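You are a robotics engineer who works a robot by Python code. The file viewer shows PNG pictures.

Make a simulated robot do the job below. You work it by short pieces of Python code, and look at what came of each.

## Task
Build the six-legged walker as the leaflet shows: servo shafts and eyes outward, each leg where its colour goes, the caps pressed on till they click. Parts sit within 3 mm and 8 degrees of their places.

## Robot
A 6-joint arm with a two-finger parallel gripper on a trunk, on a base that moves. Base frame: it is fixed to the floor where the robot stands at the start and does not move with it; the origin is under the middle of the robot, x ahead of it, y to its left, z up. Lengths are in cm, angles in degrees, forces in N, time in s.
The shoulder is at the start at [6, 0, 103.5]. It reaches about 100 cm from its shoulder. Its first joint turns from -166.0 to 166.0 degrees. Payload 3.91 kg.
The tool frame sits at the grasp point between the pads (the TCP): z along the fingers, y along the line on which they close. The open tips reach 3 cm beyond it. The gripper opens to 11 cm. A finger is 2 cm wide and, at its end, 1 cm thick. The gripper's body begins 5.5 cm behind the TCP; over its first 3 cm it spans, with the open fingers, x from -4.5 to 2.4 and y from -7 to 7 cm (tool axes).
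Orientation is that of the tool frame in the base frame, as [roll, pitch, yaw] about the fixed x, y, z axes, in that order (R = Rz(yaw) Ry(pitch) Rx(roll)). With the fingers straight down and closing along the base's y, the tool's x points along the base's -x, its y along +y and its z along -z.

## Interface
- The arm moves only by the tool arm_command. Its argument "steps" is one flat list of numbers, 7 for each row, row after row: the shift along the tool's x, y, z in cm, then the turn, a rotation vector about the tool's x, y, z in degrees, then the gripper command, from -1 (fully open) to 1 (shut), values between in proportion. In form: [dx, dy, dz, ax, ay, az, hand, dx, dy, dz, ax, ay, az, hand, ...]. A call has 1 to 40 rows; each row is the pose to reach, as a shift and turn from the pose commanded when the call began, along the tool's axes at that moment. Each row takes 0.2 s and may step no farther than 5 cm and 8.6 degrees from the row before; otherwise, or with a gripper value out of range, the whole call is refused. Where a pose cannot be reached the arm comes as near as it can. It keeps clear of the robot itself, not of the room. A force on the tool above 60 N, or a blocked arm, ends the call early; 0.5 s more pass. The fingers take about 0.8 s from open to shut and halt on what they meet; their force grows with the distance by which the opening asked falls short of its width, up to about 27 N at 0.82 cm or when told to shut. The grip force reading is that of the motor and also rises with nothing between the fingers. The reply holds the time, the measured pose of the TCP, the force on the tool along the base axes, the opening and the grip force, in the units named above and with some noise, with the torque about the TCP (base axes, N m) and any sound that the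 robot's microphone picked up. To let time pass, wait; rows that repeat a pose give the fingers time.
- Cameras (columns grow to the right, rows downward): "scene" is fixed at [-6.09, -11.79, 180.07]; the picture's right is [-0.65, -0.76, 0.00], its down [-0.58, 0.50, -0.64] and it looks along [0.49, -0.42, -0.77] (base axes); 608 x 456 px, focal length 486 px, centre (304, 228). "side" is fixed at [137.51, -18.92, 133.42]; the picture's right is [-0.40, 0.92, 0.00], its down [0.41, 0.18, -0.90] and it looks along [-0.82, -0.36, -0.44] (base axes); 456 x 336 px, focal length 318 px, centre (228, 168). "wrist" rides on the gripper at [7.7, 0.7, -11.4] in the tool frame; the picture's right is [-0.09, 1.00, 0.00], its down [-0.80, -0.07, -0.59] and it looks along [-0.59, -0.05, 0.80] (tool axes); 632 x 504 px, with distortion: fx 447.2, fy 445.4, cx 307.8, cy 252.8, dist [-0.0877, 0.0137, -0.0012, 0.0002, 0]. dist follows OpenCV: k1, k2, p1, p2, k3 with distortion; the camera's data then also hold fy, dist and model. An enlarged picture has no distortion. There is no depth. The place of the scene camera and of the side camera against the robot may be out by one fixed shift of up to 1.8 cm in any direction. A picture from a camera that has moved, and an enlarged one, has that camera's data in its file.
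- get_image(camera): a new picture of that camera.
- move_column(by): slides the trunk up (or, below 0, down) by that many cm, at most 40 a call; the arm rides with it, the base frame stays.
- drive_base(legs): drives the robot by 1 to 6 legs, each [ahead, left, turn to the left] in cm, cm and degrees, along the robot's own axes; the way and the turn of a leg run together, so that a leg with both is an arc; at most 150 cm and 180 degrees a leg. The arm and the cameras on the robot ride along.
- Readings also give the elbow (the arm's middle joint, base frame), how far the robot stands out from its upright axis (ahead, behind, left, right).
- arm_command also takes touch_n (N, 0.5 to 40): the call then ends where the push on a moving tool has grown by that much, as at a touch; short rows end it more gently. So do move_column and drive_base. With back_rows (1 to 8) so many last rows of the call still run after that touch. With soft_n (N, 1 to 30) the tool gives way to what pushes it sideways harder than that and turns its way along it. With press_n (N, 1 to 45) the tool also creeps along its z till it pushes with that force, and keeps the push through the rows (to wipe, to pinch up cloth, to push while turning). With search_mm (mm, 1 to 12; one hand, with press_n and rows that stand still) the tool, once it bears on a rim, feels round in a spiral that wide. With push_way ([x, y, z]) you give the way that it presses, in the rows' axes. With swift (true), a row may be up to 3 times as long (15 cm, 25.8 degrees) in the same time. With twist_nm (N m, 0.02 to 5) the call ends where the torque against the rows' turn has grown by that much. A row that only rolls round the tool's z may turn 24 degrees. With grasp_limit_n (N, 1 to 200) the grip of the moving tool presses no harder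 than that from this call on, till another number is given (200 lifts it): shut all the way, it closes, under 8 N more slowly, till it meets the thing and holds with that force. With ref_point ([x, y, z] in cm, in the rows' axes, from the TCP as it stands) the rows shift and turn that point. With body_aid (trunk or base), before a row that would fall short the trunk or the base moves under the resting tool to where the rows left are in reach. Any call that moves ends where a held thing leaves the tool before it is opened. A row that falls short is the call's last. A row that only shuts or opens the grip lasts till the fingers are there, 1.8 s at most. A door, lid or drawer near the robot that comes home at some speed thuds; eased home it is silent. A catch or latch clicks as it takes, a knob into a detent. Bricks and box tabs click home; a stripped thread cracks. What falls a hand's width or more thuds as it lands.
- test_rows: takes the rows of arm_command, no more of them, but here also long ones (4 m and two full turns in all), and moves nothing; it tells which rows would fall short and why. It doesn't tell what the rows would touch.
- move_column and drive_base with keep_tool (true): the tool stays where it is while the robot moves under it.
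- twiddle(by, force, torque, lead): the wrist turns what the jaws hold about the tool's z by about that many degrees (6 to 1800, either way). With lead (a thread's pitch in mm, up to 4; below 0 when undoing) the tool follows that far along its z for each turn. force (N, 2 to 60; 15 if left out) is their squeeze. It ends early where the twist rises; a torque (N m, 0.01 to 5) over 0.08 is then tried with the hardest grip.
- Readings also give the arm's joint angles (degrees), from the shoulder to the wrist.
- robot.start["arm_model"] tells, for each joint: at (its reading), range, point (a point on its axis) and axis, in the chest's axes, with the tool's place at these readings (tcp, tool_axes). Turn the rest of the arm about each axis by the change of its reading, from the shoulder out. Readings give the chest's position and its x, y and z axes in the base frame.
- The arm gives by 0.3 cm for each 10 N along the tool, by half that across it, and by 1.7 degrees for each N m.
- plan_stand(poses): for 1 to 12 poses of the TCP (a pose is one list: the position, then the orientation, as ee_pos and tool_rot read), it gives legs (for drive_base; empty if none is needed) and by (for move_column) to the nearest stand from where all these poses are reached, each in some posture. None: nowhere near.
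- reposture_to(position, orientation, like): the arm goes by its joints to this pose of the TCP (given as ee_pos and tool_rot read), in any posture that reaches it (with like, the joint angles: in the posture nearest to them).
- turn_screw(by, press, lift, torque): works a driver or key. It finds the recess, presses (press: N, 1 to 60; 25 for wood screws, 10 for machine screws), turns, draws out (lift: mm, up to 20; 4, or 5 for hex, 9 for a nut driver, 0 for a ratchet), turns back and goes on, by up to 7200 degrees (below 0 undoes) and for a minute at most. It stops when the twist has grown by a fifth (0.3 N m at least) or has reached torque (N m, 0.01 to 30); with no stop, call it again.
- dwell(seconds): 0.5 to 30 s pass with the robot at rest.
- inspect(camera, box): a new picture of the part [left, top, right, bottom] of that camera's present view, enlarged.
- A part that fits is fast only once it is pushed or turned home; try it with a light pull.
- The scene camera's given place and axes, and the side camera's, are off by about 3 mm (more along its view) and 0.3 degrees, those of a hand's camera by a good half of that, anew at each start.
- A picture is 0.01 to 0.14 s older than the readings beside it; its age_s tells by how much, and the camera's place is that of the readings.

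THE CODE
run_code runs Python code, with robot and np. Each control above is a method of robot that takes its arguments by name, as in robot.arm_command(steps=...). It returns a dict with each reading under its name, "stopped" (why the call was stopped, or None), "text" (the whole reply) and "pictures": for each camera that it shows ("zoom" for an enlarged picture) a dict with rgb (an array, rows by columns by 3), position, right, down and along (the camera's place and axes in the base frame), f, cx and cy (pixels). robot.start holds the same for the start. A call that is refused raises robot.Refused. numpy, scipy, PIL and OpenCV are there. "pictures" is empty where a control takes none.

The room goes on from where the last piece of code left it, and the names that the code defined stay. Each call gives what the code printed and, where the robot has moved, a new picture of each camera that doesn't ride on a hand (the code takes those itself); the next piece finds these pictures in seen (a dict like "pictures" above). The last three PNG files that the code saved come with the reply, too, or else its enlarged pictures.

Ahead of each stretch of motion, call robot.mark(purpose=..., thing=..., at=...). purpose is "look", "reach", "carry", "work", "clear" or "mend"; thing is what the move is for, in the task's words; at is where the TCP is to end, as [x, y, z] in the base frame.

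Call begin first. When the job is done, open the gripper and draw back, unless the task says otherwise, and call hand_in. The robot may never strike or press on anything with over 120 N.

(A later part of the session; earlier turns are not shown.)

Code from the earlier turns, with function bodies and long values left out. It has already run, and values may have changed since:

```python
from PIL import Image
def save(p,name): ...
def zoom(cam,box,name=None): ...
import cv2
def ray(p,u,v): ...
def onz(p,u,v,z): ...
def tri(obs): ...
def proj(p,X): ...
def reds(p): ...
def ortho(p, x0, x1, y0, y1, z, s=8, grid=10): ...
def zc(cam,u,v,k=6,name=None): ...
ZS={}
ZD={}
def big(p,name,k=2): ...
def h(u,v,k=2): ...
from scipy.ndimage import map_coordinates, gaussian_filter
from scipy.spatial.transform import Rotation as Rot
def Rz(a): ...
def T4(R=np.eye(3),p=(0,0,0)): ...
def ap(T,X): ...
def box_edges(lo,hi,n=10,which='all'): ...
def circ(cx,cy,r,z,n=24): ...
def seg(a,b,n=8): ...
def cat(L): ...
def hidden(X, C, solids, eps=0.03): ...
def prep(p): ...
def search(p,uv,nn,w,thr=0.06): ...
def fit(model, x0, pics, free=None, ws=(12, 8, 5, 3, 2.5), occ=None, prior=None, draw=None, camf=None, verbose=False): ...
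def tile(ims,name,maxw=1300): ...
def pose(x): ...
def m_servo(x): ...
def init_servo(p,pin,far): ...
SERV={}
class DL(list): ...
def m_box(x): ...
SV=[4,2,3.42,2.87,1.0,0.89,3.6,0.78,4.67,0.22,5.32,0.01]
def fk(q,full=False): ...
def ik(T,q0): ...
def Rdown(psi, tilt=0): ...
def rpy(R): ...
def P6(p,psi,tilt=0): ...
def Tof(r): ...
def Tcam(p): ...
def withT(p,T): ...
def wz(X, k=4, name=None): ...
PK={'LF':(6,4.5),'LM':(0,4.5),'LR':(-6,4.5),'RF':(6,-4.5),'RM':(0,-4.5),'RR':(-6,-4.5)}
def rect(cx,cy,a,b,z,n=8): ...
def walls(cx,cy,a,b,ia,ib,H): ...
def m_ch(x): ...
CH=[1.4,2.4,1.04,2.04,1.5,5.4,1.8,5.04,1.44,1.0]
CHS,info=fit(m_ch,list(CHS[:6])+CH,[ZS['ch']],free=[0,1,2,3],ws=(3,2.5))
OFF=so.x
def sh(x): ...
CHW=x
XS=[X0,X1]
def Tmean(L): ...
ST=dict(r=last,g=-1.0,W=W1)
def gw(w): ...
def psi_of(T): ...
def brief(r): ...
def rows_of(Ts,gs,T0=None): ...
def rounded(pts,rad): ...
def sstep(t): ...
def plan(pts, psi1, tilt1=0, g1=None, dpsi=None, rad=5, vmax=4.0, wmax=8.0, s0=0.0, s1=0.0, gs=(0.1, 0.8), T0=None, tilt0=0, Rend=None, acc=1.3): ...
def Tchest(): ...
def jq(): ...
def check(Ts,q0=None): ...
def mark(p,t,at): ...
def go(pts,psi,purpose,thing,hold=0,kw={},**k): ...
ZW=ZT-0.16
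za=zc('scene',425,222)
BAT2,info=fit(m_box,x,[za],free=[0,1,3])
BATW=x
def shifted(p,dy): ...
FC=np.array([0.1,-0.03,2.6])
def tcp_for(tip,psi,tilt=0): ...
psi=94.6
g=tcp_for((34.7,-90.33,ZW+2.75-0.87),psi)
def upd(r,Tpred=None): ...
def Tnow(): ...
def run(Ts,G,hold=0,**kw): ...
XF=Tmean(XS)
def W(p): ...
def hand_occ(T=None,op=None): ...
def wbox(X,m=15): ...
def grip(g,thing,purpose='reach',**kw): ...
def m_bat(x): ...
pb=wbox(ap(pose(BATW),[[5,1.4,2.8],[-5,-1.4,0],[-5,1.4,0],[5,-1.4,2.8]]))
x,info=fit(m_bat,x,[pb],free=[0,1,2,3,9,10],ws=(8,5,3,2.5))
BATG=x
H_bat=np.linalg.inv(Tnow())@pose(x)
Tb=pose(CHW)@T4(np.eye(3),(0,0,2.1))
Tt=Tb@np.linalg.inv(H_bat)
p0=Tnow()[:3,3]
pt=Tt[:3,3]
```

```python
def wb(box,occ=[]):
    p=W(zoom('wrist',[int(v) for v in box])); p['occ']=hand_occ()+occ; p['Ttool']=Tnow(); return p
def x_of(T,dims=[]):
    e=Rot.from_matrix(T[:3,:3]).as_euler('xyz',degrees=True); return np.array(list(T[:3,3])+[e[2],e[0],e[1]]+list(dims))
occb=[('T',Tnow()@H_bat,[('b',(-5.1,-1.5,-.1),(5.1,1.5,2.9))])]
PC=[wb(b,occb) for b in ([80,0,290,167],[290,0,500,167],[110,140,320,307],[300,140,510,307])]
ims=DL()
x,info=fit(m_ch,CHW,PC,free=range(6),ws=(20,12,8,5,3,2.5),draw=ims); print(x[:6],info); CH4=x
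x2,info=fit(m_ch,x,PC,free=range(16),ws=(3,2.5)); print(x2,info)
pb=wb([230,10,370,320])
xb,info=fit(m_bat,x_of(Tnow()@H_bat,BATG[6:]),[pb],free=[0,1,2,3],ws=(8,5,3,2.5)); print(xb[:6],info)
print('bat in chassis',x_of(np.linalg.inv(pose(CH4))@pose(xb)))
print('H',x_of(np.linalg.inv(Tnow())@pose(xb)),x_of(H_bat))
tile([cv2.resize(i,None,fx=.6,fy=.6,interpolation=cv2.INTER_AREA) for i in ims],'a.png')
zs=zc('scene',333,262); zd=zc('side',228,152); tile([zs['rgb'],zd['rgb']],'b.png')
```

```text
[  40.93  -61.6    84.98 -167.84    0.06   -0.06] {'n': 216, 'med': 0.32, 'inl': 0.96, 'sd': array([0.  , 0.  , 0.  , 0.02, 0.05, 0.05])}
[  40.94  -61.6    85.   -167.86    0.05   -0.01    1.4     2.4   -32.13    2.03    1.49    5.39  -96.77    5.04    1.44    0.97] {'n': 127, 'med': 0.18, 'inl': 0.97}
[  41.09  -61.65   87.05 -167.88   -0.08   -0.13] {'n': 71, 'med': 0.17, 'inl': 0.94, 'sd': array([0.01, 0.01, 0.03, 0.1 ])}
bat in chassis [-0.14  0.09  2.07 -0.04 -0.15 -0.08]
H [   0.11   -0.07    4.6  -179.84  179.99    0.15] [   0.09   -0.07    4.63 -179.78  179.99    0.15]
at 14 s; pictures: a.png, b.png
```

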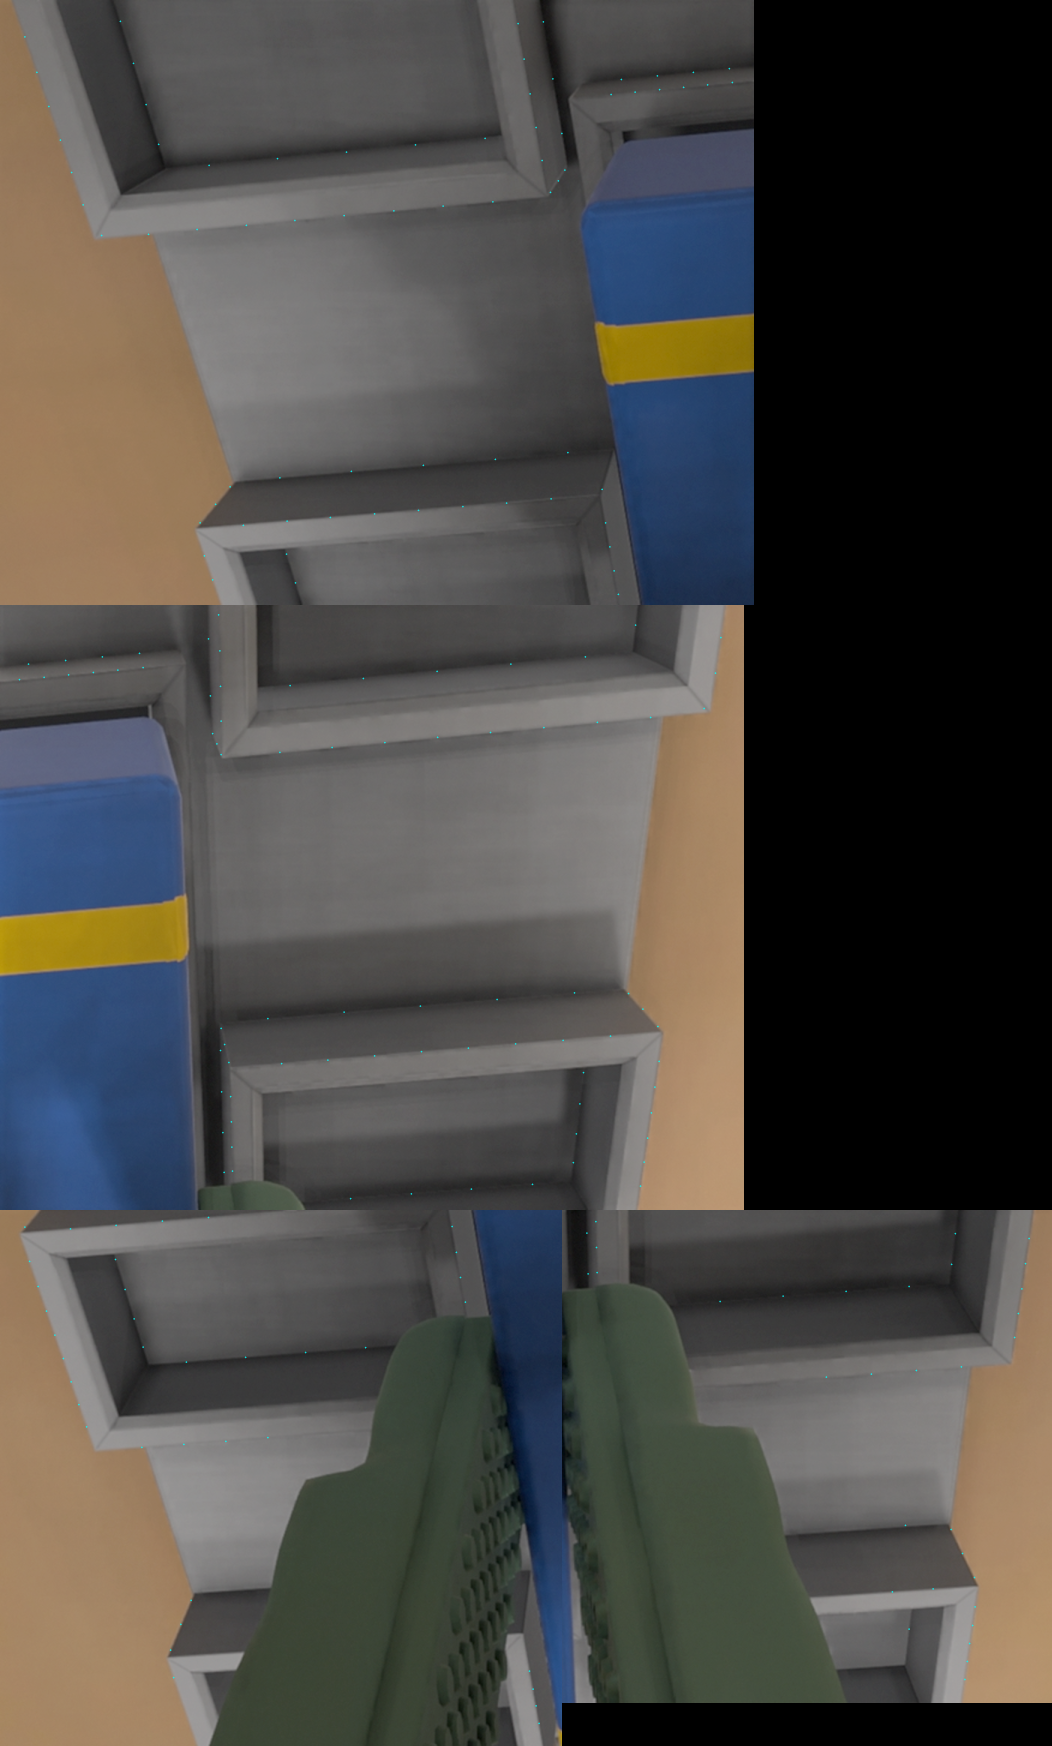

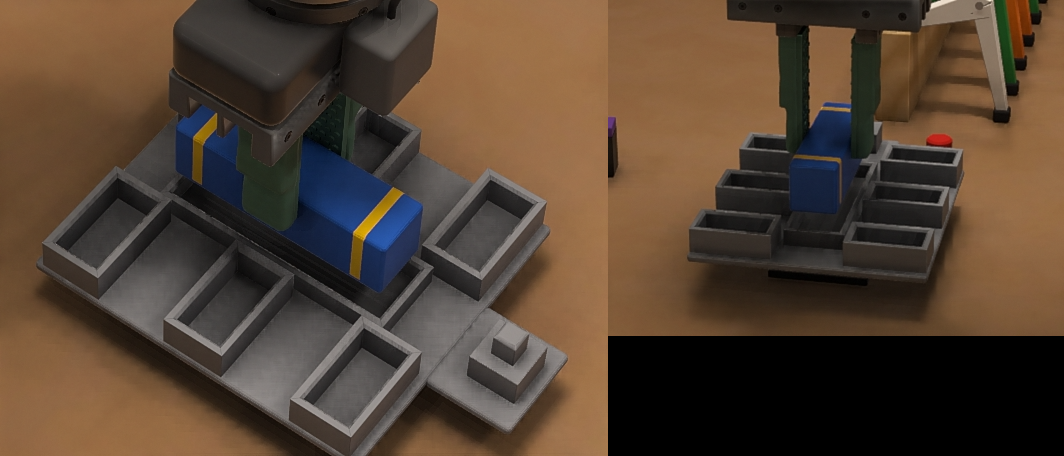

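```python
def flat(x):
    x=np.array(x,float).copy(); x[4:6]=0; return x
def insert(Tgoal,H,h0,thing,over=0.12,touch=5,step=0.4,first=0.5,purpose='carry',**kw):
    # Tgoal: final pose of the part; H: part in tool; h0: its present height over the goal
    T0=Tnow(); Hi=np.linalg.inv(H); Ts=[]
    T1=T4(np.eye(3),(0,0,h0-first))@Tgoal@Hi
    d=np.linalg.inv(T0)@T1; rv=Rot.from_matrix(d[:3,:3]).as_rotvec()
    Tm=T0@T4(Rot.from_rotvec(rv*0.8).as_matrix(),d[:3,3]*[0.8,0.8,0.45]); Ts=[Tm,T1]
    n=int(np.ceil((h0-first+over)/step))
    for z in np.linspace(h0-first,-over,n+1)[1:]: Ts.append(T4(np.eye(3),(0,0,z))@Tgoal@Hi)
    mark(purpose,thing,(Tgoal@Hi)[:3,3]); return run(Ts,[ST['g']]*len(Ts),touch_n=touch,**kw)
H_bat=np.linalg.inv(Tnow())@pose(xb)
r=insert(pose(flat(CH4)),H_bat,2.07,'battery',over=0.15)
print(x_of(np.linalg.inv(pose(CH4))@Tnow()@H_bat))
def chfit(x0,occ=[],boxes=([80,0,290,167],[290,0,500,167],[110,140,320,307],[300,140,510,307]),free=range(6),ws=(14,8,5,3,2.5),draw=None):
    PC=[wb(b,occ) for b in boxes]; x,info=fit(m_ch,x0,PC,free=free,ws=ws,draw=draw); print('chassis',x[:6],info); return x
occb=[('T',Tnow()@H_bat,[('b',(-5.1,-1.5,-.1),(5.1,1.5,2.9))])]
CH5=chfit(CH4,occb)
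pb=wb([230,10,370,320]); xb,info=fit(m_bat,x_of(Tnow()@H_bat,BATG[6:]),[pb],free=[0,1,2,3],ws=(8,5,3,2.5))
print('bat in chassis',x_of(np.linalg.inv(pose(CH5))@pose(xb)),info)
zs=zc('scene',333,262); zd=zc('side',228,152); tile([zs['rgb'],zd['rgb']],'b.png'); save(ST['W'],'a.png')
```

```text
t 15.9 pos [41.13, -61.63, 89.69] rot [-179.8, 0.0, 12.2] F [0.3, 2.4, -1.6] tq [0.09, 0.04, 0.03] open 2.74 gf 26.8 J [3.7, 33.2, 0.0, 111.0, 0.0, 36.0, 85.4] stop stopped in row 7: the force on the tool changed by as much as was asked; the commanded pose now lies on the row's line, as far along as the tool got
    joints allow a turn about the tool's z of : [80.0, -250.0]
    stopped in row 7 : the force on the tool changed by as much as was asked; the commanded pose now lies on the row's line, as far along as the tool got
[-0.26 -0.04  0.05 -0.07 -0.3  -0.06]
chassis [  40.92  -61.54   85.01 -167.96    0.17   -0.06] {'n': 149, 'med': 0.4, 'inl': 0.91, 'sd': array([0.  , 0.  , 0.  , 0.03, 0.06, 0.1 ])}
bat in chassis [-0.25  0.03 -0.   -0.11 -0.41 -0.06] {'n': 72, 'med': 0.17, 'inl': 0.99, 'sd': array([0.01, 0.  , 0.03, 0.08])}
at 16 s; pictures: scene, side, b.png, a.png
```

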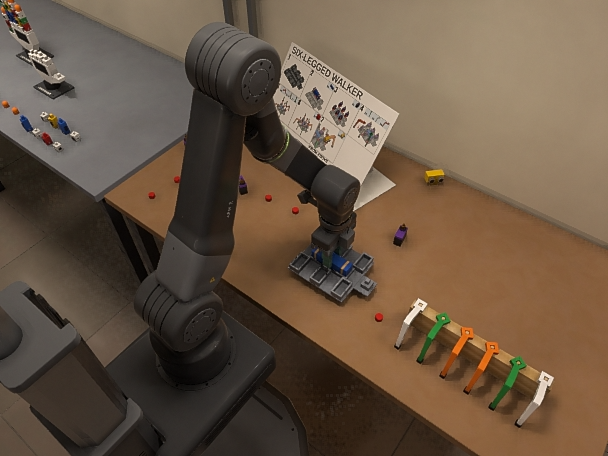

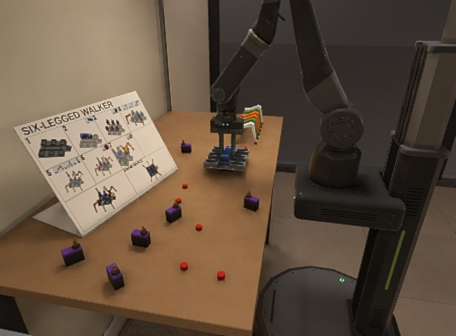

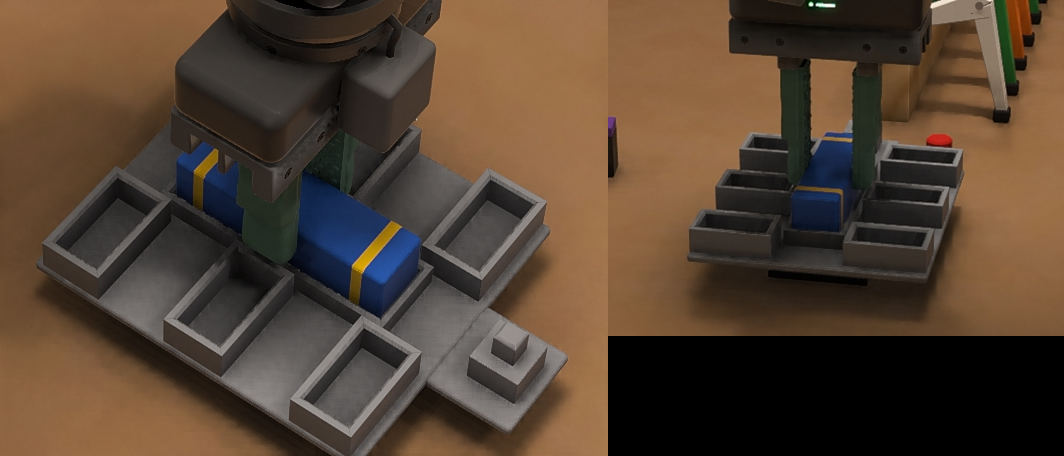

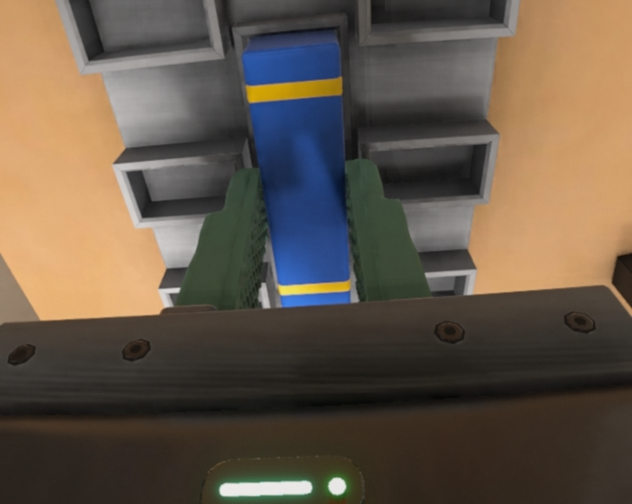

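```python
z1=zoom('wrist',[220,0,370,120]); z2=zc('scene',350,272,12); z3=zc('scene',318,250,12); z4=zc('side',226,160,10)
tile([z1['rgb'],z2['rgb'],z3['rgb'],z4['rgb']],'a.png')
print(ST['r']['text'])
x,info=fit(m_ch,CHS,[zs],free=[0,1,3],ws=(4,3,2.5)); print(x[:4]-CHS[:4],info)
xb2,info=fit(m_bat,x_of(pose(CHS),BATG[6:]),[zs],free=[0,1,2,3],ws=(6,4,3,2.5),draw='b.png'); print(x_of(np.linalg.inv(pose(x))@pose(xb2)),info)
```

```text
time_s: 15.9
ee_pos: [41.13, -61.63, 89.69]
tool_rot: [-179.8, 0.0, 12.2]
ft_force: [0.3, 2.4, -1.6]
torque: [0.09, 0.04, 0.03]
opening: 2.74
grasp_force: 26.8
joint angles: [3.7, 33.2, 0.0, 111.0, 0.0, 36.0, 85.4]
elbow: [45.26, -44.09, 142.38]
joints allow a turn about the tool's z of: [80.0, -250.0]
trunk travel left (down, up): [-45.0, 9.0]
robot x, y, heading: [41.52, -19.16, -78.6]
stands out: [47.5, 28.0, 28.0, 28.0]
chest position: [41.35, -19.01, 103.44]
chest axes: [[0.1989, -0.98, -0.0007], [0.98, 0.1989, 0.0002], [0.0, -0.0008, 1.0]]
stopped in row 7: the force on the tool changed by as much as was asked; the commanded pose now lies on the row's line, as far along as the tool got
[ 0. -0.  0.  0.] {'n': 360, 'med': 0.21, 'inl': 0.94, 'sd': array([0.  , 0.  , 0.03])}
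[ 0.04 -0.14  0.43  0.18  0.    0.  ] {'n': 108, 'med': 0.34, 'inl': 0.82, 'sd': array([0.07, 0.07, 0.14, 0.16])}
at 16 s; pictures: a.png, b.png
```

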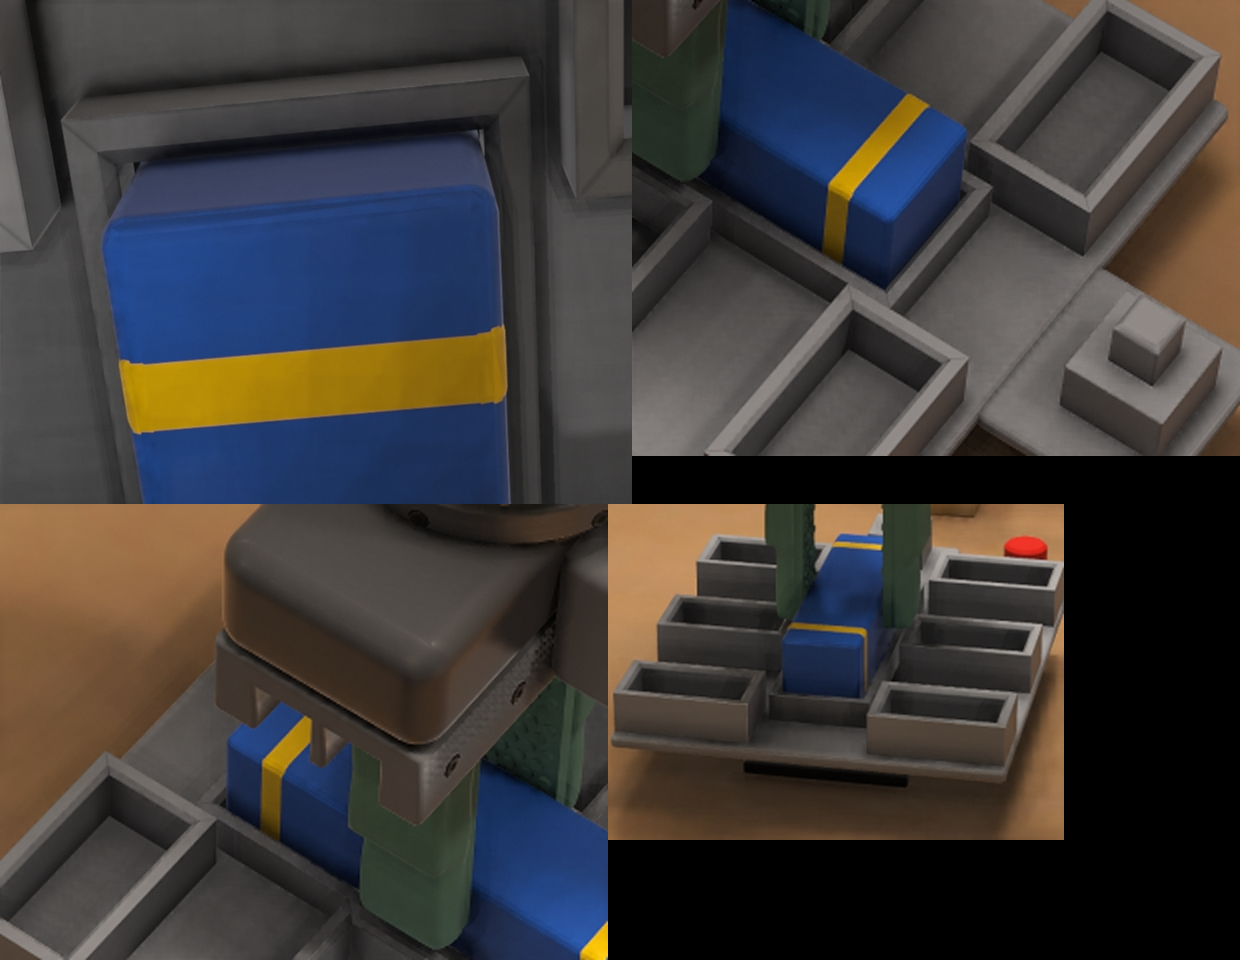

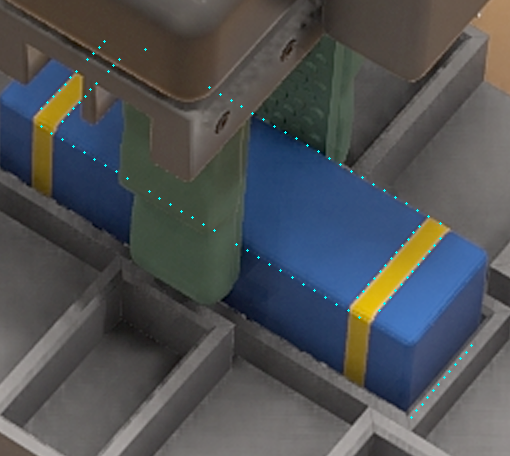

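```python
CHD0,info=fit(m_ch,CHS,[ZD['ch']],free=[0,1,2,3],ws=(14,10,6,4,3,2.5)); print(CHD0[:6],info)
CHS6,info=fit(m_ch,CHS,[ZS['ch']],free=range(6),ws=(3,2.5)); print(CHS6[:6],info)
CHD6,info=fit(m_ch,CHD0,[ZD['ch']],free=range(6),ws=(3,2.5)); print(CHD6[:6],info)
def inch(p,xc):
    Ti=np.linalg.inv(pose(xc)); q=withT(p,Ti@Tcam(p))
    if 'occ' in p: q['occ']=[('T',Ti,p['occ'])]
    return q
def ch_solids(): return m_ch(np.r_[np.zeros(6),CH])[3]
hocc=[('T',np.linalg.inv(pose(CH5)),hand_occ()+[('T',Tnow(),[('b',(-3,-7.5,-12),(3,7.5,-4.5))])])]
pics=[inch(zs,CHS),inch(zd,CHD0),inch(pb,CH5)]
def m_bat2(x):
    L,Wd,H,b0,b1=x[6:11]; E=[]
    E+=[seg((s*c,-Wd/2+.15,H+0.02),(s*c,Wd/2-.15,H+0.02),14) for s in(-1,1) for c in (b0,b1)]
    E+=[seg((s*c,t*(Wd/2+.02),0.2),(s*c,t*(Wd/2+.02),H-.15),10) for s in(-1,1) for c in (b0,b1) for t in(-1,1)]
    E+=[seg((-5,s*(Wd/2-.03),H-0.03),(5,s*(Wd/2-.03),H-0.03),30) for s in(-1,1)]
    P,Tn=cat(E); return pose(x),P,Tn,[('b',(-L/2,-Wd/2,0),(L/2,Wd/2,H-0.04))]
ims=DL()
x,info=fit(m_bat2,[0,0,0.1,0,0,0,10,2.8,2.8,3.53,4.03],pics,free=[0,1,2,3,4,5,7,9,10],occ=ch_solids()+hocc,ws=(10,6,4,3,2.5),draw=ims); print(x,info)
tile(ims,'a.png')
x,info=fit(m_bat2,list(BAT2[:6])+[10,2.8,2.8,3.53,4.03],[za],free=[0,1,3,7,8,9,10],ws=(3,2.5)); print(x,info)
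```

```text
[  41.4   -61.11   85.25 -167.77    0.      0.  ] {'n': 354, 'med': 0.3, 'inl': 0.95, 'sd': array([0.07, 0.03, 0.04, 0.05])}
[  41.    -60.61   85.2  -167.83   -0.07   -0.22] {'n': 417, 'med': 0.11, 'inl': 0.99, 'sd': array([0.02, 0.02, 0.04, 0.03, 0.05, 0.05])}
[  41.29  -61.16   85.2  -167.77    0.22   -0.07] {'n': 354, 'med': 0.27, 'inl': 0.97, 'sd': array([0.08, 0.04, 0.04, 0.05, 0.08, 0.06])}
[-0.01  0.11  0.19 -0.16  1.65 -0.28 10.    2.81  2.8   3.52  4.03] {'n': 200, 'med': 0.32, 'inl': 0.94, 'sd': array([0.01, 0.02, 0.01, 0.11, 0.34, 0.15, 0.01, 0.01, 0.01])}
[ 1364558.75 -2699520.52       82.44      -86.12        0.          0.         10.     -14921.62 -3286156.24   123323.31   140683.8 ] {'n': 63, 'med': 0.05, 'inl': 1.0, 'sd': array([4.06e+09, 8.03e+09, 4.13e-01, 4.44e+07, 9.77e+09, 3.67e+08, 4.18e+08])}
at 16 s; pictures: a.png
```

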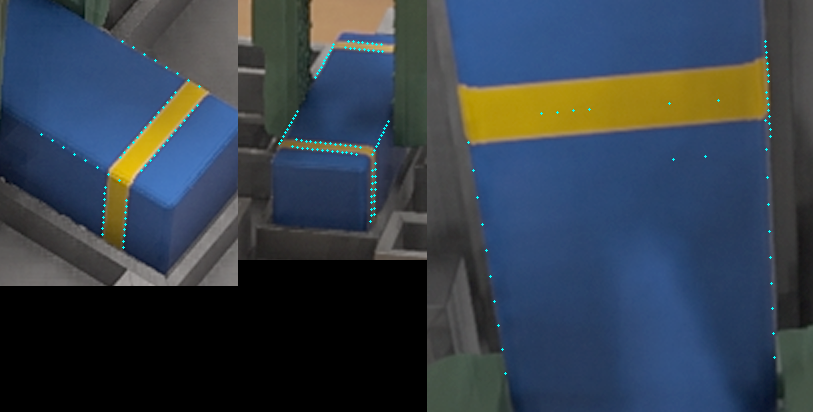

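```python
def warp_to(p,q):
    # q resampled into p's pixel grid (same optical centre)
    H_,W_=p['rgb'].shape[:2]; u,v=np.meshgrid(np.arange(W_),np.arange(H_))
    x=(u-p['cx'])/p['f'];y=(v-p['cy'])/p.get('fy',p['f'])
    X=np.array(q['position'])+np.array(q['along'])+x.ravel()[:,None]*np.array(q['right'])+y.ravel()[:,None]*np.array(q['down'])
    uv=proj(q,X).reshape(H_,W_,2).astype(np.float32); return cv2.remap(q['rgb'],uv[...,0],uv[...,1],cv2.INTER_CUBIC)
def pc(a,b):
    g=lambda i:cv2.cvtColor(i,cv2.COLOR_RGB2GRAY).astype(np.float32)
    m=(b.sum(2)>0); ys,xs=np.where(m); s=(slice(ys.min()+5,ys.max()-5),slice(xs.min()+5,xs.max()-5))
    A,B=g(a)[s],g(b)[s]; return cv2.phaseCorrelate(A,B,cv2.createHanningWindow(A.shape[::-1],cv2.CV_32F))
for box in ([230,10,370,320],[80,0,290,167],[290,0,500,167],[200,0,400,160]):
    q=zoom('wrist',box); print(box,q['f'],q['cx'],q['cy'],q['rgb'].shape,pc(z1['rgb'],warp_to(z1,q)))
print('raw',pc(z1['rgb'],warp_to(z1,ST['W'])))
q=inch(W(z1),CH5)
for n,uv,z_ in [('tray outer top',(300,93),1.0),('tray inner',(300,137),0.88),('bat top edge',(300,198),2.8),('bat top edge',(300,198),3.0),('band',(310,345),2.82),('band',(310,417),2.82),('band',(310,345),3.02),('band',(310,417),3.02)]: print(n,onz(q,*uv,z_))
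print(q['position'])
```

```text
[230, 10, 370, 320] 708.4 328.7 396.7 (504, 632, 3) ((-0.3278317148783003, -0.9447358857250379), 0.7264563981119792)
[80, 0, 290, 167] 1250.8 676.0 745.9 (504, 632, 3) ((-0.18586063524591623, -0.31595038737191317), 0.8950443920898438)
[290, 0, 500, 167] 1264.0 58.1 748.5 (504, 632, 3) ((-0.31151467973515423, -0.2853017397376618), 0.9031834760877822)
[200, 0, 400, 160] 1338.2 340.3 783.8 (504, 632, 3) ((0.2533977548800408, -0.10529373946252463), 0.8272900008789063)
raw ((-0.5820957055683493, -0.31477463167399833), 0.26934513984375)
tray outer top [-5.67  0.06  1.  ]
tray inner [-5.35  0.02  0.88]
bat top edge [-5.29  0.08  2.8 ]
bat top edge [-5.32  0.09  3.  ]
band [-4.31  0.05  2.82]
band [-3.79 -0.01  2.82]
band [-4.36  0.06  3.02]
band [-3.85  0.01  3.02]
[-7.85  0.87 16.13]
at 16 s; pictures: 109_zoom.png, 110_zoom.png, 111_zoom.png
```

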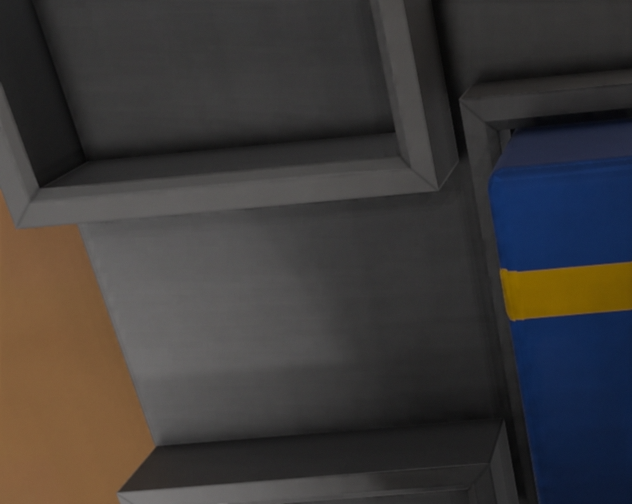

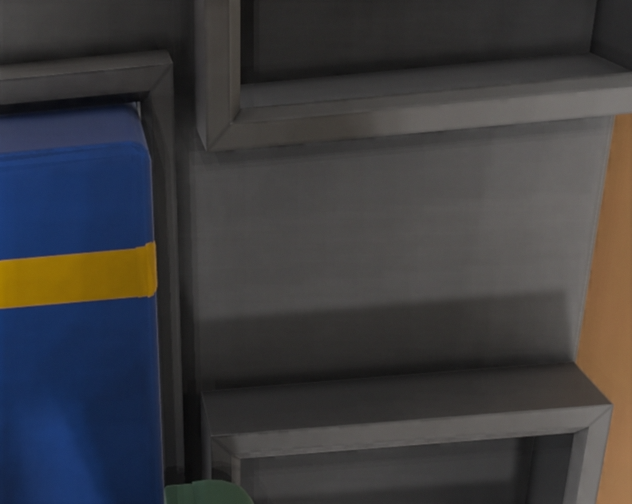

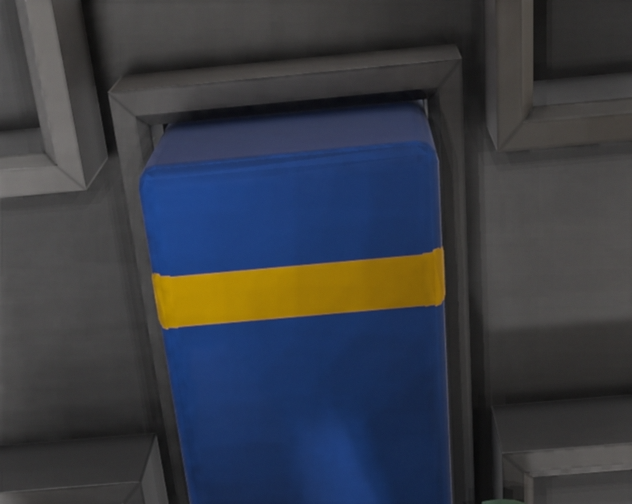

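```python
CH=[1.4,2.4,1.04,2.04,1.5,5.4,1.8,5.04,1.44,1.0,0.12]
def m_ch(x):
    ow,ol,iw,il,hp,tl,tw,til,tiw,ht,cd=x[6:17];E=[];sol=[]
    for cx,cy in PK.values():
        E+=[rect(cx,cy,ow,ol,hp,12),rect(cx,cy,ow,ol,0,6),rect(cx,cy,iw,il,0,6),rect(cx,cy,iw,il,hp-cd,8)]
        E+=[seg((cx+i*ow,cy+j*ol,0),(cx+i*ow,cy+j*ol,hp),3) for i in(-1,1) for j in (-1,1)]
        sol+=walls(cx,cy,ow,ol,iw,il,hp-cd)+walls(cx,cy,ow,ol,iw+.12,il+.12,hp)
    E+=[rect(0,0,tl,tw,ht,12),rect(0,0,tl,tw,0,8),rect(0,0,til,tiw,ht-cd,8)]; sol+=walls(0,0,tl,tw,til,tiw,ht-cd)+walls(0,0,tl,tw,til+.12,tiw+.12,ht)
    P,Tn=cat(E); return pose(x),P,Tn,sol
_mch=m_ch; _cache={}
def m_ch(x):
    k=tuple(np.round(x[6:17],9))
    if k not in _cache:
        if len(_cache)>50: _cache.clear()
        _cache[k]=_mch(x)[1:]
    return (pose(x),)+_cache[k]
def gradmaps(p):
    if '_gx' not in p:
        g=gaussian_filter(prep(p),(0.8,0.8,0)); p['_gx']=np.gradient(g,axis=1);p['_gy']=np.gradient(g,axis=0)
    return p['_gx'],p['_gy']
def coarse(model,x0,pics,rng=0.5,step=0.04,occ=None,yaws=(0,),zs_=(0,)):
    best=(-1,None);x0=np.array(x0,float); g=np.arange(-rng,rng+1e-6,step); dd=np.array([(a,b,c) for a in g for b in g for c in zs_])
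    for dy in yaws:
        x=x0.copy();x[3]+=dy;T,P,Tn,sol=model(x);Pw=ap(T,P);sc_=np.zeros(len(dd));cnt=0
        for p in pics:
            C=np.array(p['position'],float);vis=~hidden(P,ap(np.linalg.inv(T),C),sol);oc=(occ or [])+p.get('occ',[])
            if oc: vis&=~hidden(Pw,C,oc,eps=0)
            uv=proj(p,Pw);H_,W_=p['rgb'].shape[:2];vis&=(uv[:,0]>4)&(uv[:,0]<W_-5)&(uv[:,1]>4)&(uv[:,1]<H_-5)
            if not vis.any(): continue
            t=proj(p,ap(T,P[vis]+0.01*Tn[vis]))-uv[vis];t/=np.linalg.norm(t,axis=1)[:,None]+1e-12;nn=np.stack([t[:,1],-t[:,0]],1)
            gx,gy=gradmaps(p);U=proj(p,(Pw[vis][None]+dd[:,None]).reshape(-1,3)).reshape(len(dd),-1,2)
            iu=np.clip(np.round(U[...,0]).astype(int),0,W_-1);iv=np.clip(np.round(U[...,1]).astype(int),0,H_-1)
            G=np.linalg.norm(gx[iv,iu]*nn[None,:,0,None]+gy[iv,iu]*nn[None,:,1,None],axis=-1); sc_+=np.minimum(G,0.35).sum(1);cnt+=vis.sum()
        i=np.argmax(sc_)
        if sc_[i]/max(cnt,1)>best[0]: xx=x.copy();xx[:3]+=dd[i];best=(sc_[i]/max(cnt,1),xx)
    return best[1]
def ch_solids(): return m_ch(np.r_[np.zeros(6),CH])[3]
def chfit(x0,occ=[],boxes=([60,0,300,191],[290,0,530,191],[90,130,300,297],[320,130,530,297]),free=range(6),ws=(5,3,2.5),draw=None,rng=0.45):
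    PC=[wb(b,occ) for b in boxes]; x=coarse(m_ch,np.r_[flat(x0)[:6],CH],PC,rng=rng,step=0.03); ims=DL()
    x,info=fit(m_ch,x,PC,free=free,ws=ws,draw=ims); print('chassis',x[:6],info); ST['PC']=PC
    if draw: tile([cv2.resize(i,None,fx=.55,fy=.55,interpolation=cv2.INTER_AREA) for i in ims],draw,1400)
    return x
CH5=chfit(CH4,occb,draw='a.png')
x2,info=fit(m_ch,CH5,ST['PC'],free=list(range(13))+[15,16],ws=(3,2.5),prior=[(6+i,CH[i],0.05) for i in range(11)]); print(x2,info)
xb,info=fit(m_bat,x_of(Tnow()@H_bat,BATG[6:]),[pb],free=[0,1,2,3],ws=(8,5,3,2.5))
print('bat in chassis',x_of(np.linalg.inv(pose(CH5))@pose(xb)),info)
print(Tof(ST['r'])[:3,3],(Tcam(ST['W'])@np.linalg.inv(XF))[:3,3], (Tchest()@fk(jq()))[:3,3])
```

```text
chassis [  41.16  -61.49   85.   -167.92    0.16   -0.09] {'n': 400, 'med': 0.42, 'inl': 0.92, 'sd': array([0.  , 0.  , 0.  , 0.01, 0.04, 0.04])}
[  41.16  -61.49   85.02 -167.92    0.16   -0.07    1.4     2.4     1.03    2.03    1.48    5.4     1.8     5.04    1.44    0.99    0.11] {'n': 408, 'med': 0.23, 'inl': 0.95, 'sd': array([0.  , 0.  , 0.01, 0.01, 0.03, 0.04, 0.  , 0.  , 0.  , 0.  , 0.01, 0.  , 0.  , 0.02, 0.  ])}
bat in chassis [-0.01  0.03  0.01 -0.15 -0.41 -0.03] {'n': 72, 'med': 0.17, 'inl': 0.99, 'sd': array([0.01, 0.  , 0.03, 0.08])}
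[ 41.13 -61.63  89.69] [ 41.08 -61.58  89.54] [ 41.   -61.65  89.56]
at 16 s; pictures: a.png
```

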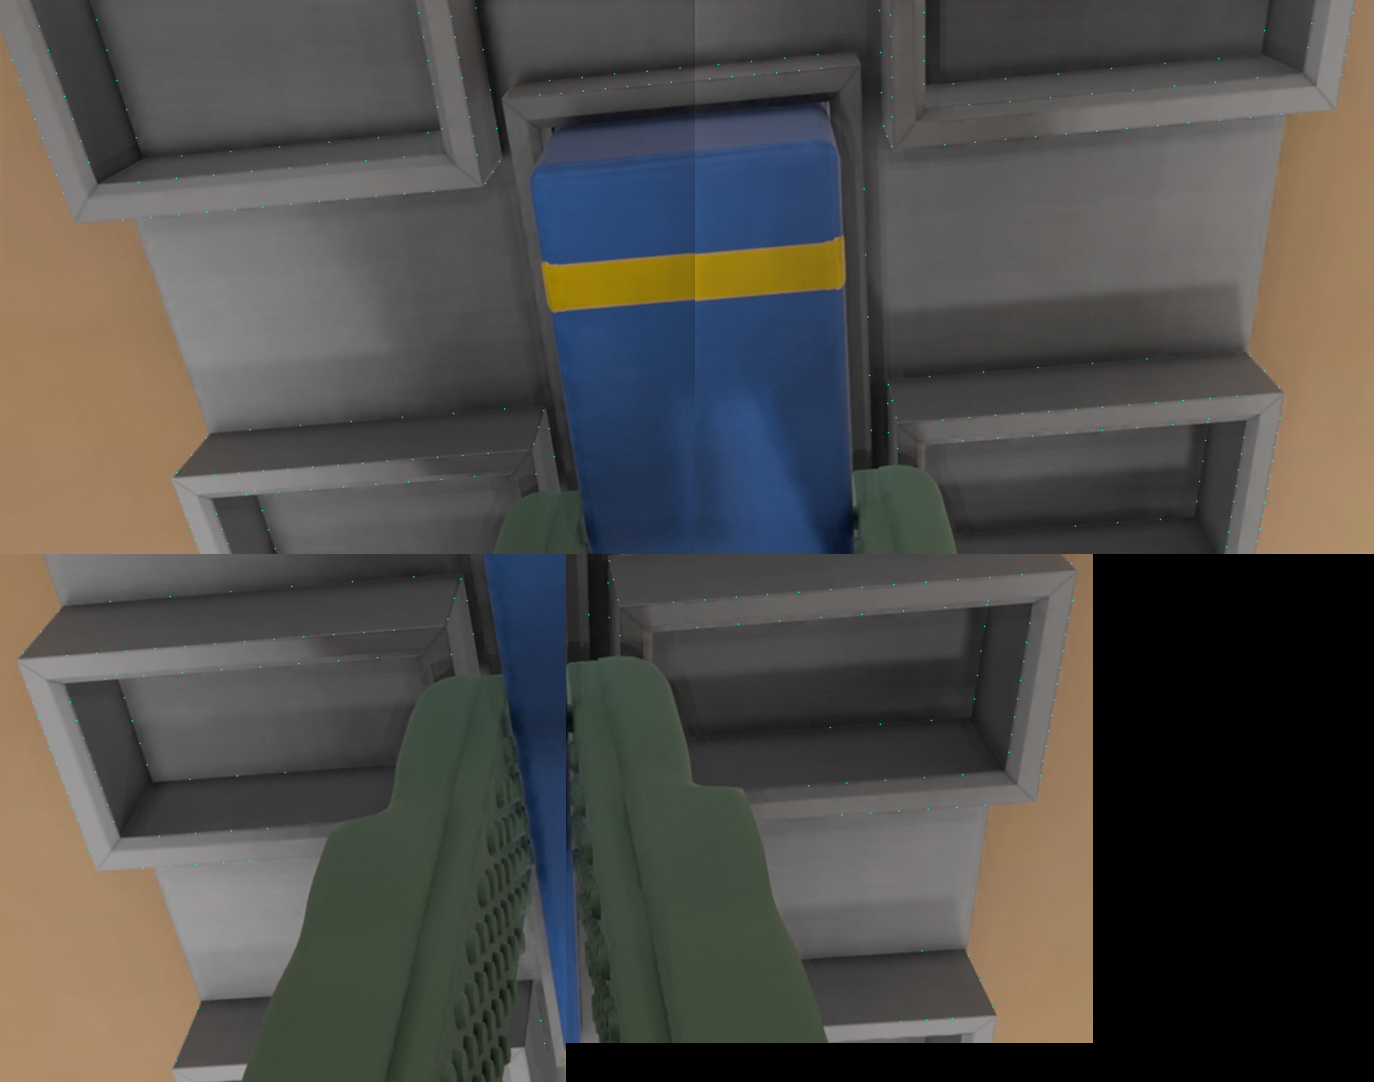

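```python
CH=[1.4,2.4,1.035,2.035,1.49,5.4,1.8,5.04,1.44,0.99,0.11]
pics=[inch(zs,CHS),inch(zd,CHD0),inch(pb,CH5)]
hocc=[('T',np.linalg.inv(pose(CH5)),hand_occ())]
x,info=fit(m_bat2,[0,0,0.05,0,0,0,10,2.8,2.8,3.53,4.03],pics,free=[0,1,2,3,4,5],occ=ch_solids()+hocc,ws=(6,4,3,2.5)); print(x,info)
CHW=np.r_[np.mean([flat(CH4)[:6],flat(CH5)[:6],flat(CHW)[:6]],0),CH]; print(CHW[:4])
OFF=CHW[:3]-CHS[:3]; print(OFF)
r=grip(gw(4.2),'battery','clear')
def servo_hover(k,flip,via,op=4.2,**kk):
    s=sh(SERV[k]); s[2]=ZW; psi=s[3]+(180 if flip else 0)
    pt=tcp_for((s[0],s[1],ZW+6.1),psi); p0=Tnow()[:3,3]
    kk.setdefault('rad',4); kk.setdefault('s0',2); kk.setdefault('s1',1)
    r=go(list(via(p0,pt))+[pt],psi,'reach','servo',g1=gw(op),**kk); return s
def servo_see(s,draw='a.png',free=[0,1,2,3]):
    T=pose(s); p=wbox(ap(T,[[a,b,c] for a in(-2.3,2.3) for b in(-1.3,1.3) for c in(0,5.4)]),12)
    x=coarse(m_servo,np.r_[s[:6],SV],[p],rng=0.6,step=0.03,yaws=(-1.5,0,1.5))
    x,info=fit(m_servo,x,[p],free=free,ws=(8,5,3,2.5),draw=draw); print('servo',x[:6],info); ST['ps']=p; return x
s=servo_hover('B',True,lambda p0,pt:[(p0[0],p0[1],94),(pt[0],pt[1],94)])
sB=servo_see(s); print(sB[:4]-s[:4])
x2,info=fit(m_servo,sB,[ST['ps']],free=[0,1,2,3]+list(range(8,18)),ws=(5,3,2.5),prior=[(6+i,SV[i],0.05) for i in range(12)],draw='b.png'); print(x2,info)
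```

```text
[-0.04  0.12  0.18 -0.16  1.77 -0.2  10.    2.8   2.8   3.53  4.03] {'n': 257, 'med': 0.43, 'inl': 0.91, 'sd': array([0.01, 0.01, 0.01, 0.06, 0.24, 0.14])}
[  41.04  -61.58   84.98 -167.9 ]
[-0.01 -0.91 -0.12]
t 16.6 pos [40.98, -61.77, 89.53] rot [179.5, 0.1, 12.3] F [-0.1, 0.1, -0.1] tq [-0.01, 0.01, 0.02] open 4.25 gf 0.0 J [3.7, 33.1, 0.0, 111.3, 0.0, 35.2, 85.4] stop None
    mean force : [-0.04, 1.16, 0.37]
    joints allow a turn about the tool's z of : [80.0, -250.0]
    dev [-0.11 -0.17 -0.06 -0.65 -0.07 -0.05]
rows 16 ik err 0.0 q end [ 11.  49.  74.   0.  57. -21.] min [  4.  29.  74.  -0.  37. -21.] max [ 11.  49. 111.   0.  59.  85.]
t 20.3 pos [36.75, -81.45, 90.91] rot [179.8, -0.4, 110.8] F [0.1, 0.4, -0.1] tq [-0.03, -0.02, -0.03] open 4.25 gf 0.0 J [10.7, 49.0, 0.0, 74.4, 0.0, 56.9, -20.2] stop None
    joints allow a turn about the tool's z of : [190.0, -150.0]
    dev [-0.05  0.1  -0.02 -0.2   0.32  0.49]
servo [ 36.59 -81.33  82.36 -68.96   0.     0.  ] {'n': 183, 'med': 0.69, 'inl': 0.77, 'sd': array([0.  , 0.01, 0.02, 0.07])}
[-0.14  0.08  0.08 -0.28]
[ 36.59 -81.34  82.38 -69.1    0.     0.     4.     2.     3.39   2.83   1.04   0.9    3.6    0.82   4.57   0.23   5.2    0.  ] {'n': 188, 'med': 0.25, 'inl': 0.87, 'sd': array([0.  , 0.01, 0.05, 0.07, 0.02, 0.02, 0.01, 0.01, 0.03, 0.01, 0.03, 0.  , 0.03, 0.  ])}
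at 20 s; pictures: scene, side, a.png, b.png
```

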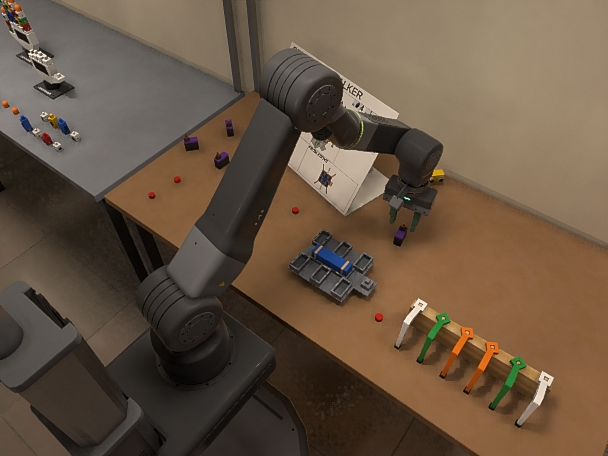

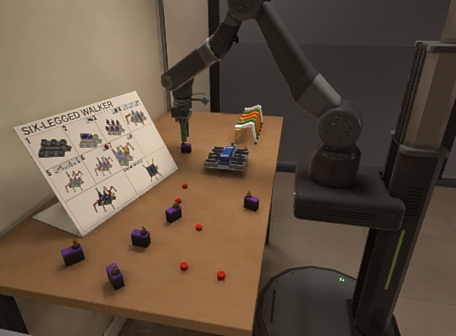

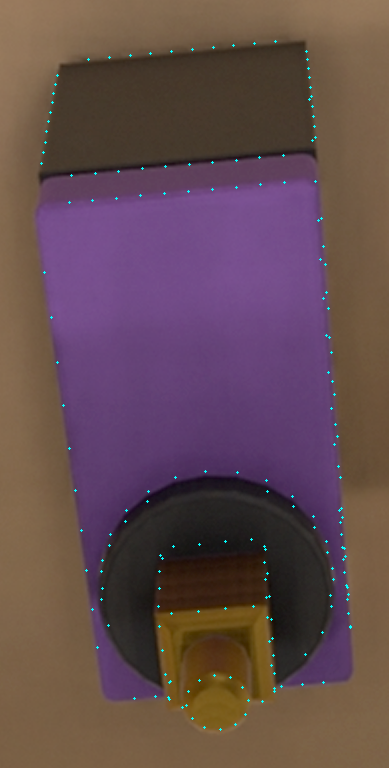

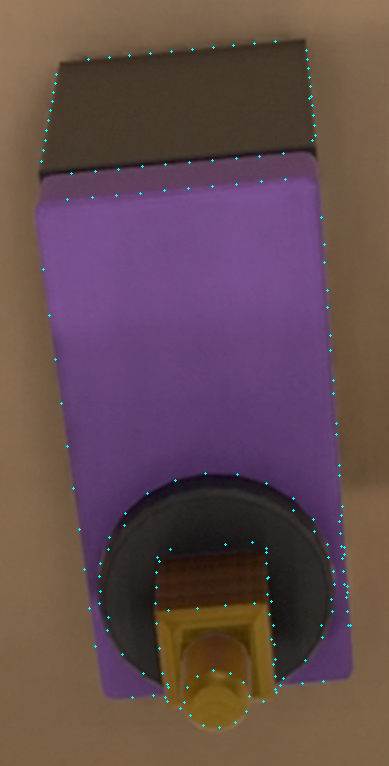

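```python
pz=wbox(ap(pose(sB),[[a,b,c] for a in(0,2.1) for b in(-1,1) for c in(3.4,5.4)]),4)
zs=zc('scene',400,232,14)
Image.fromarray((255*(pz['rgb']/255.)**0.6).astype(np.uint8)).save('a.png'); Image.fromarray((255*(zs['rgb']/255.)**0.6).astype(np.uint8)).save('b.png')
print(pz['f'])
SV=[4,2,3.4,2.84,1.0,0.9,3.6,0.8,4.5,0.23,5.25,0.01]
def m_servo(x):
    L,Wd,H,Hb,sx,rc,hc,sq,hs,rp,hp,ins=x[6:18]
    b1=((-L/2,-Wd/2,0),(L/2,Wd/2,Hb)); b2=((-L/2+ins,-Wd/2+ins,Hb),(L/2-ins,Wd/2-ins,H-0.02)); b3=((sx-sq/2,-sq/2,hc),(sx+sq/2,sq/2,hs))
    E=[box_edges(*b1,n=14),box_edges(*b2,n=14,which='top'),circ(sx,0,rc,H,28)]
    P,Tn=cat(E)
    return pose(x),P,Tn,[('b',*b1),('b',*b2),('b',*b3),('c',sx,0,rc,H,hc),('c',sx,0,rp+.03,hs,hp)]
x,info=fit(m_servo,np.r_[sB[:6],SV],[ST['ps']],free=[0,1,2,3],ws=(5,3,2.5)); print(x[:6],info); sB=x
def servo_down(s,flip,depth=1.45):
    psi=s[3]+(180 if flip else 0); g=tcp_for((s[0],s[1],s[2]+3.4-depth),psi); p0=Tnow()[:3,3]
    Ts,G=plan([(g[0],g[1],p0[2]-1.2),g],psi,rad=1,s1=2,vmax=2.0); mark('reach','servo',g)
    r=run(Ts+[Ts[-1]],G+[1.0]); return r
r=servo_down(sB,True)
sg=servo_see(sB,'c.png'); H_s=np.linalg.inv(Tnow())@pose(sg); print('H',x_of(H_s))
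```

```text
2693.6
[ 36.59 -81.32  82.44 -68.88   0.     0.  ] {'n': 163, 'med': 0.43, 'inl': 0.85, 'sd': array([0.  , 0.01, 0.02, 0.07])}
t 22.2 pos [36.68, -81.41, 86.85] rot [179.9, 0.1, 111.4] F [-0.3, 0.7, 1.7] tq [-0.03, 0.01, 0.01] open 1.93 gf 26.9 J [10.9, 52.6, 0.0, 75.4, 0.1, 51.9, -20.8] stop None
    joints allow a turn about the tool's z of : [190.0, -150.0]
    dev [ 0.03 -0.03 -0.11 -0.11 -0.12 -0.25]
servo [ 36.56 -81.31  82.39 -69.21   0.     0.  ] {'n': 93, 'med': 0.22, 'inl': 0.92, 'sd': array([0.  , 0.01, 0.02, 0.14])}
H [   0.15   -0.06    4.55 -179.54  179.95   -0.06]
at 22 s; pictures: scene, side, a.png, b.png, c.png
```

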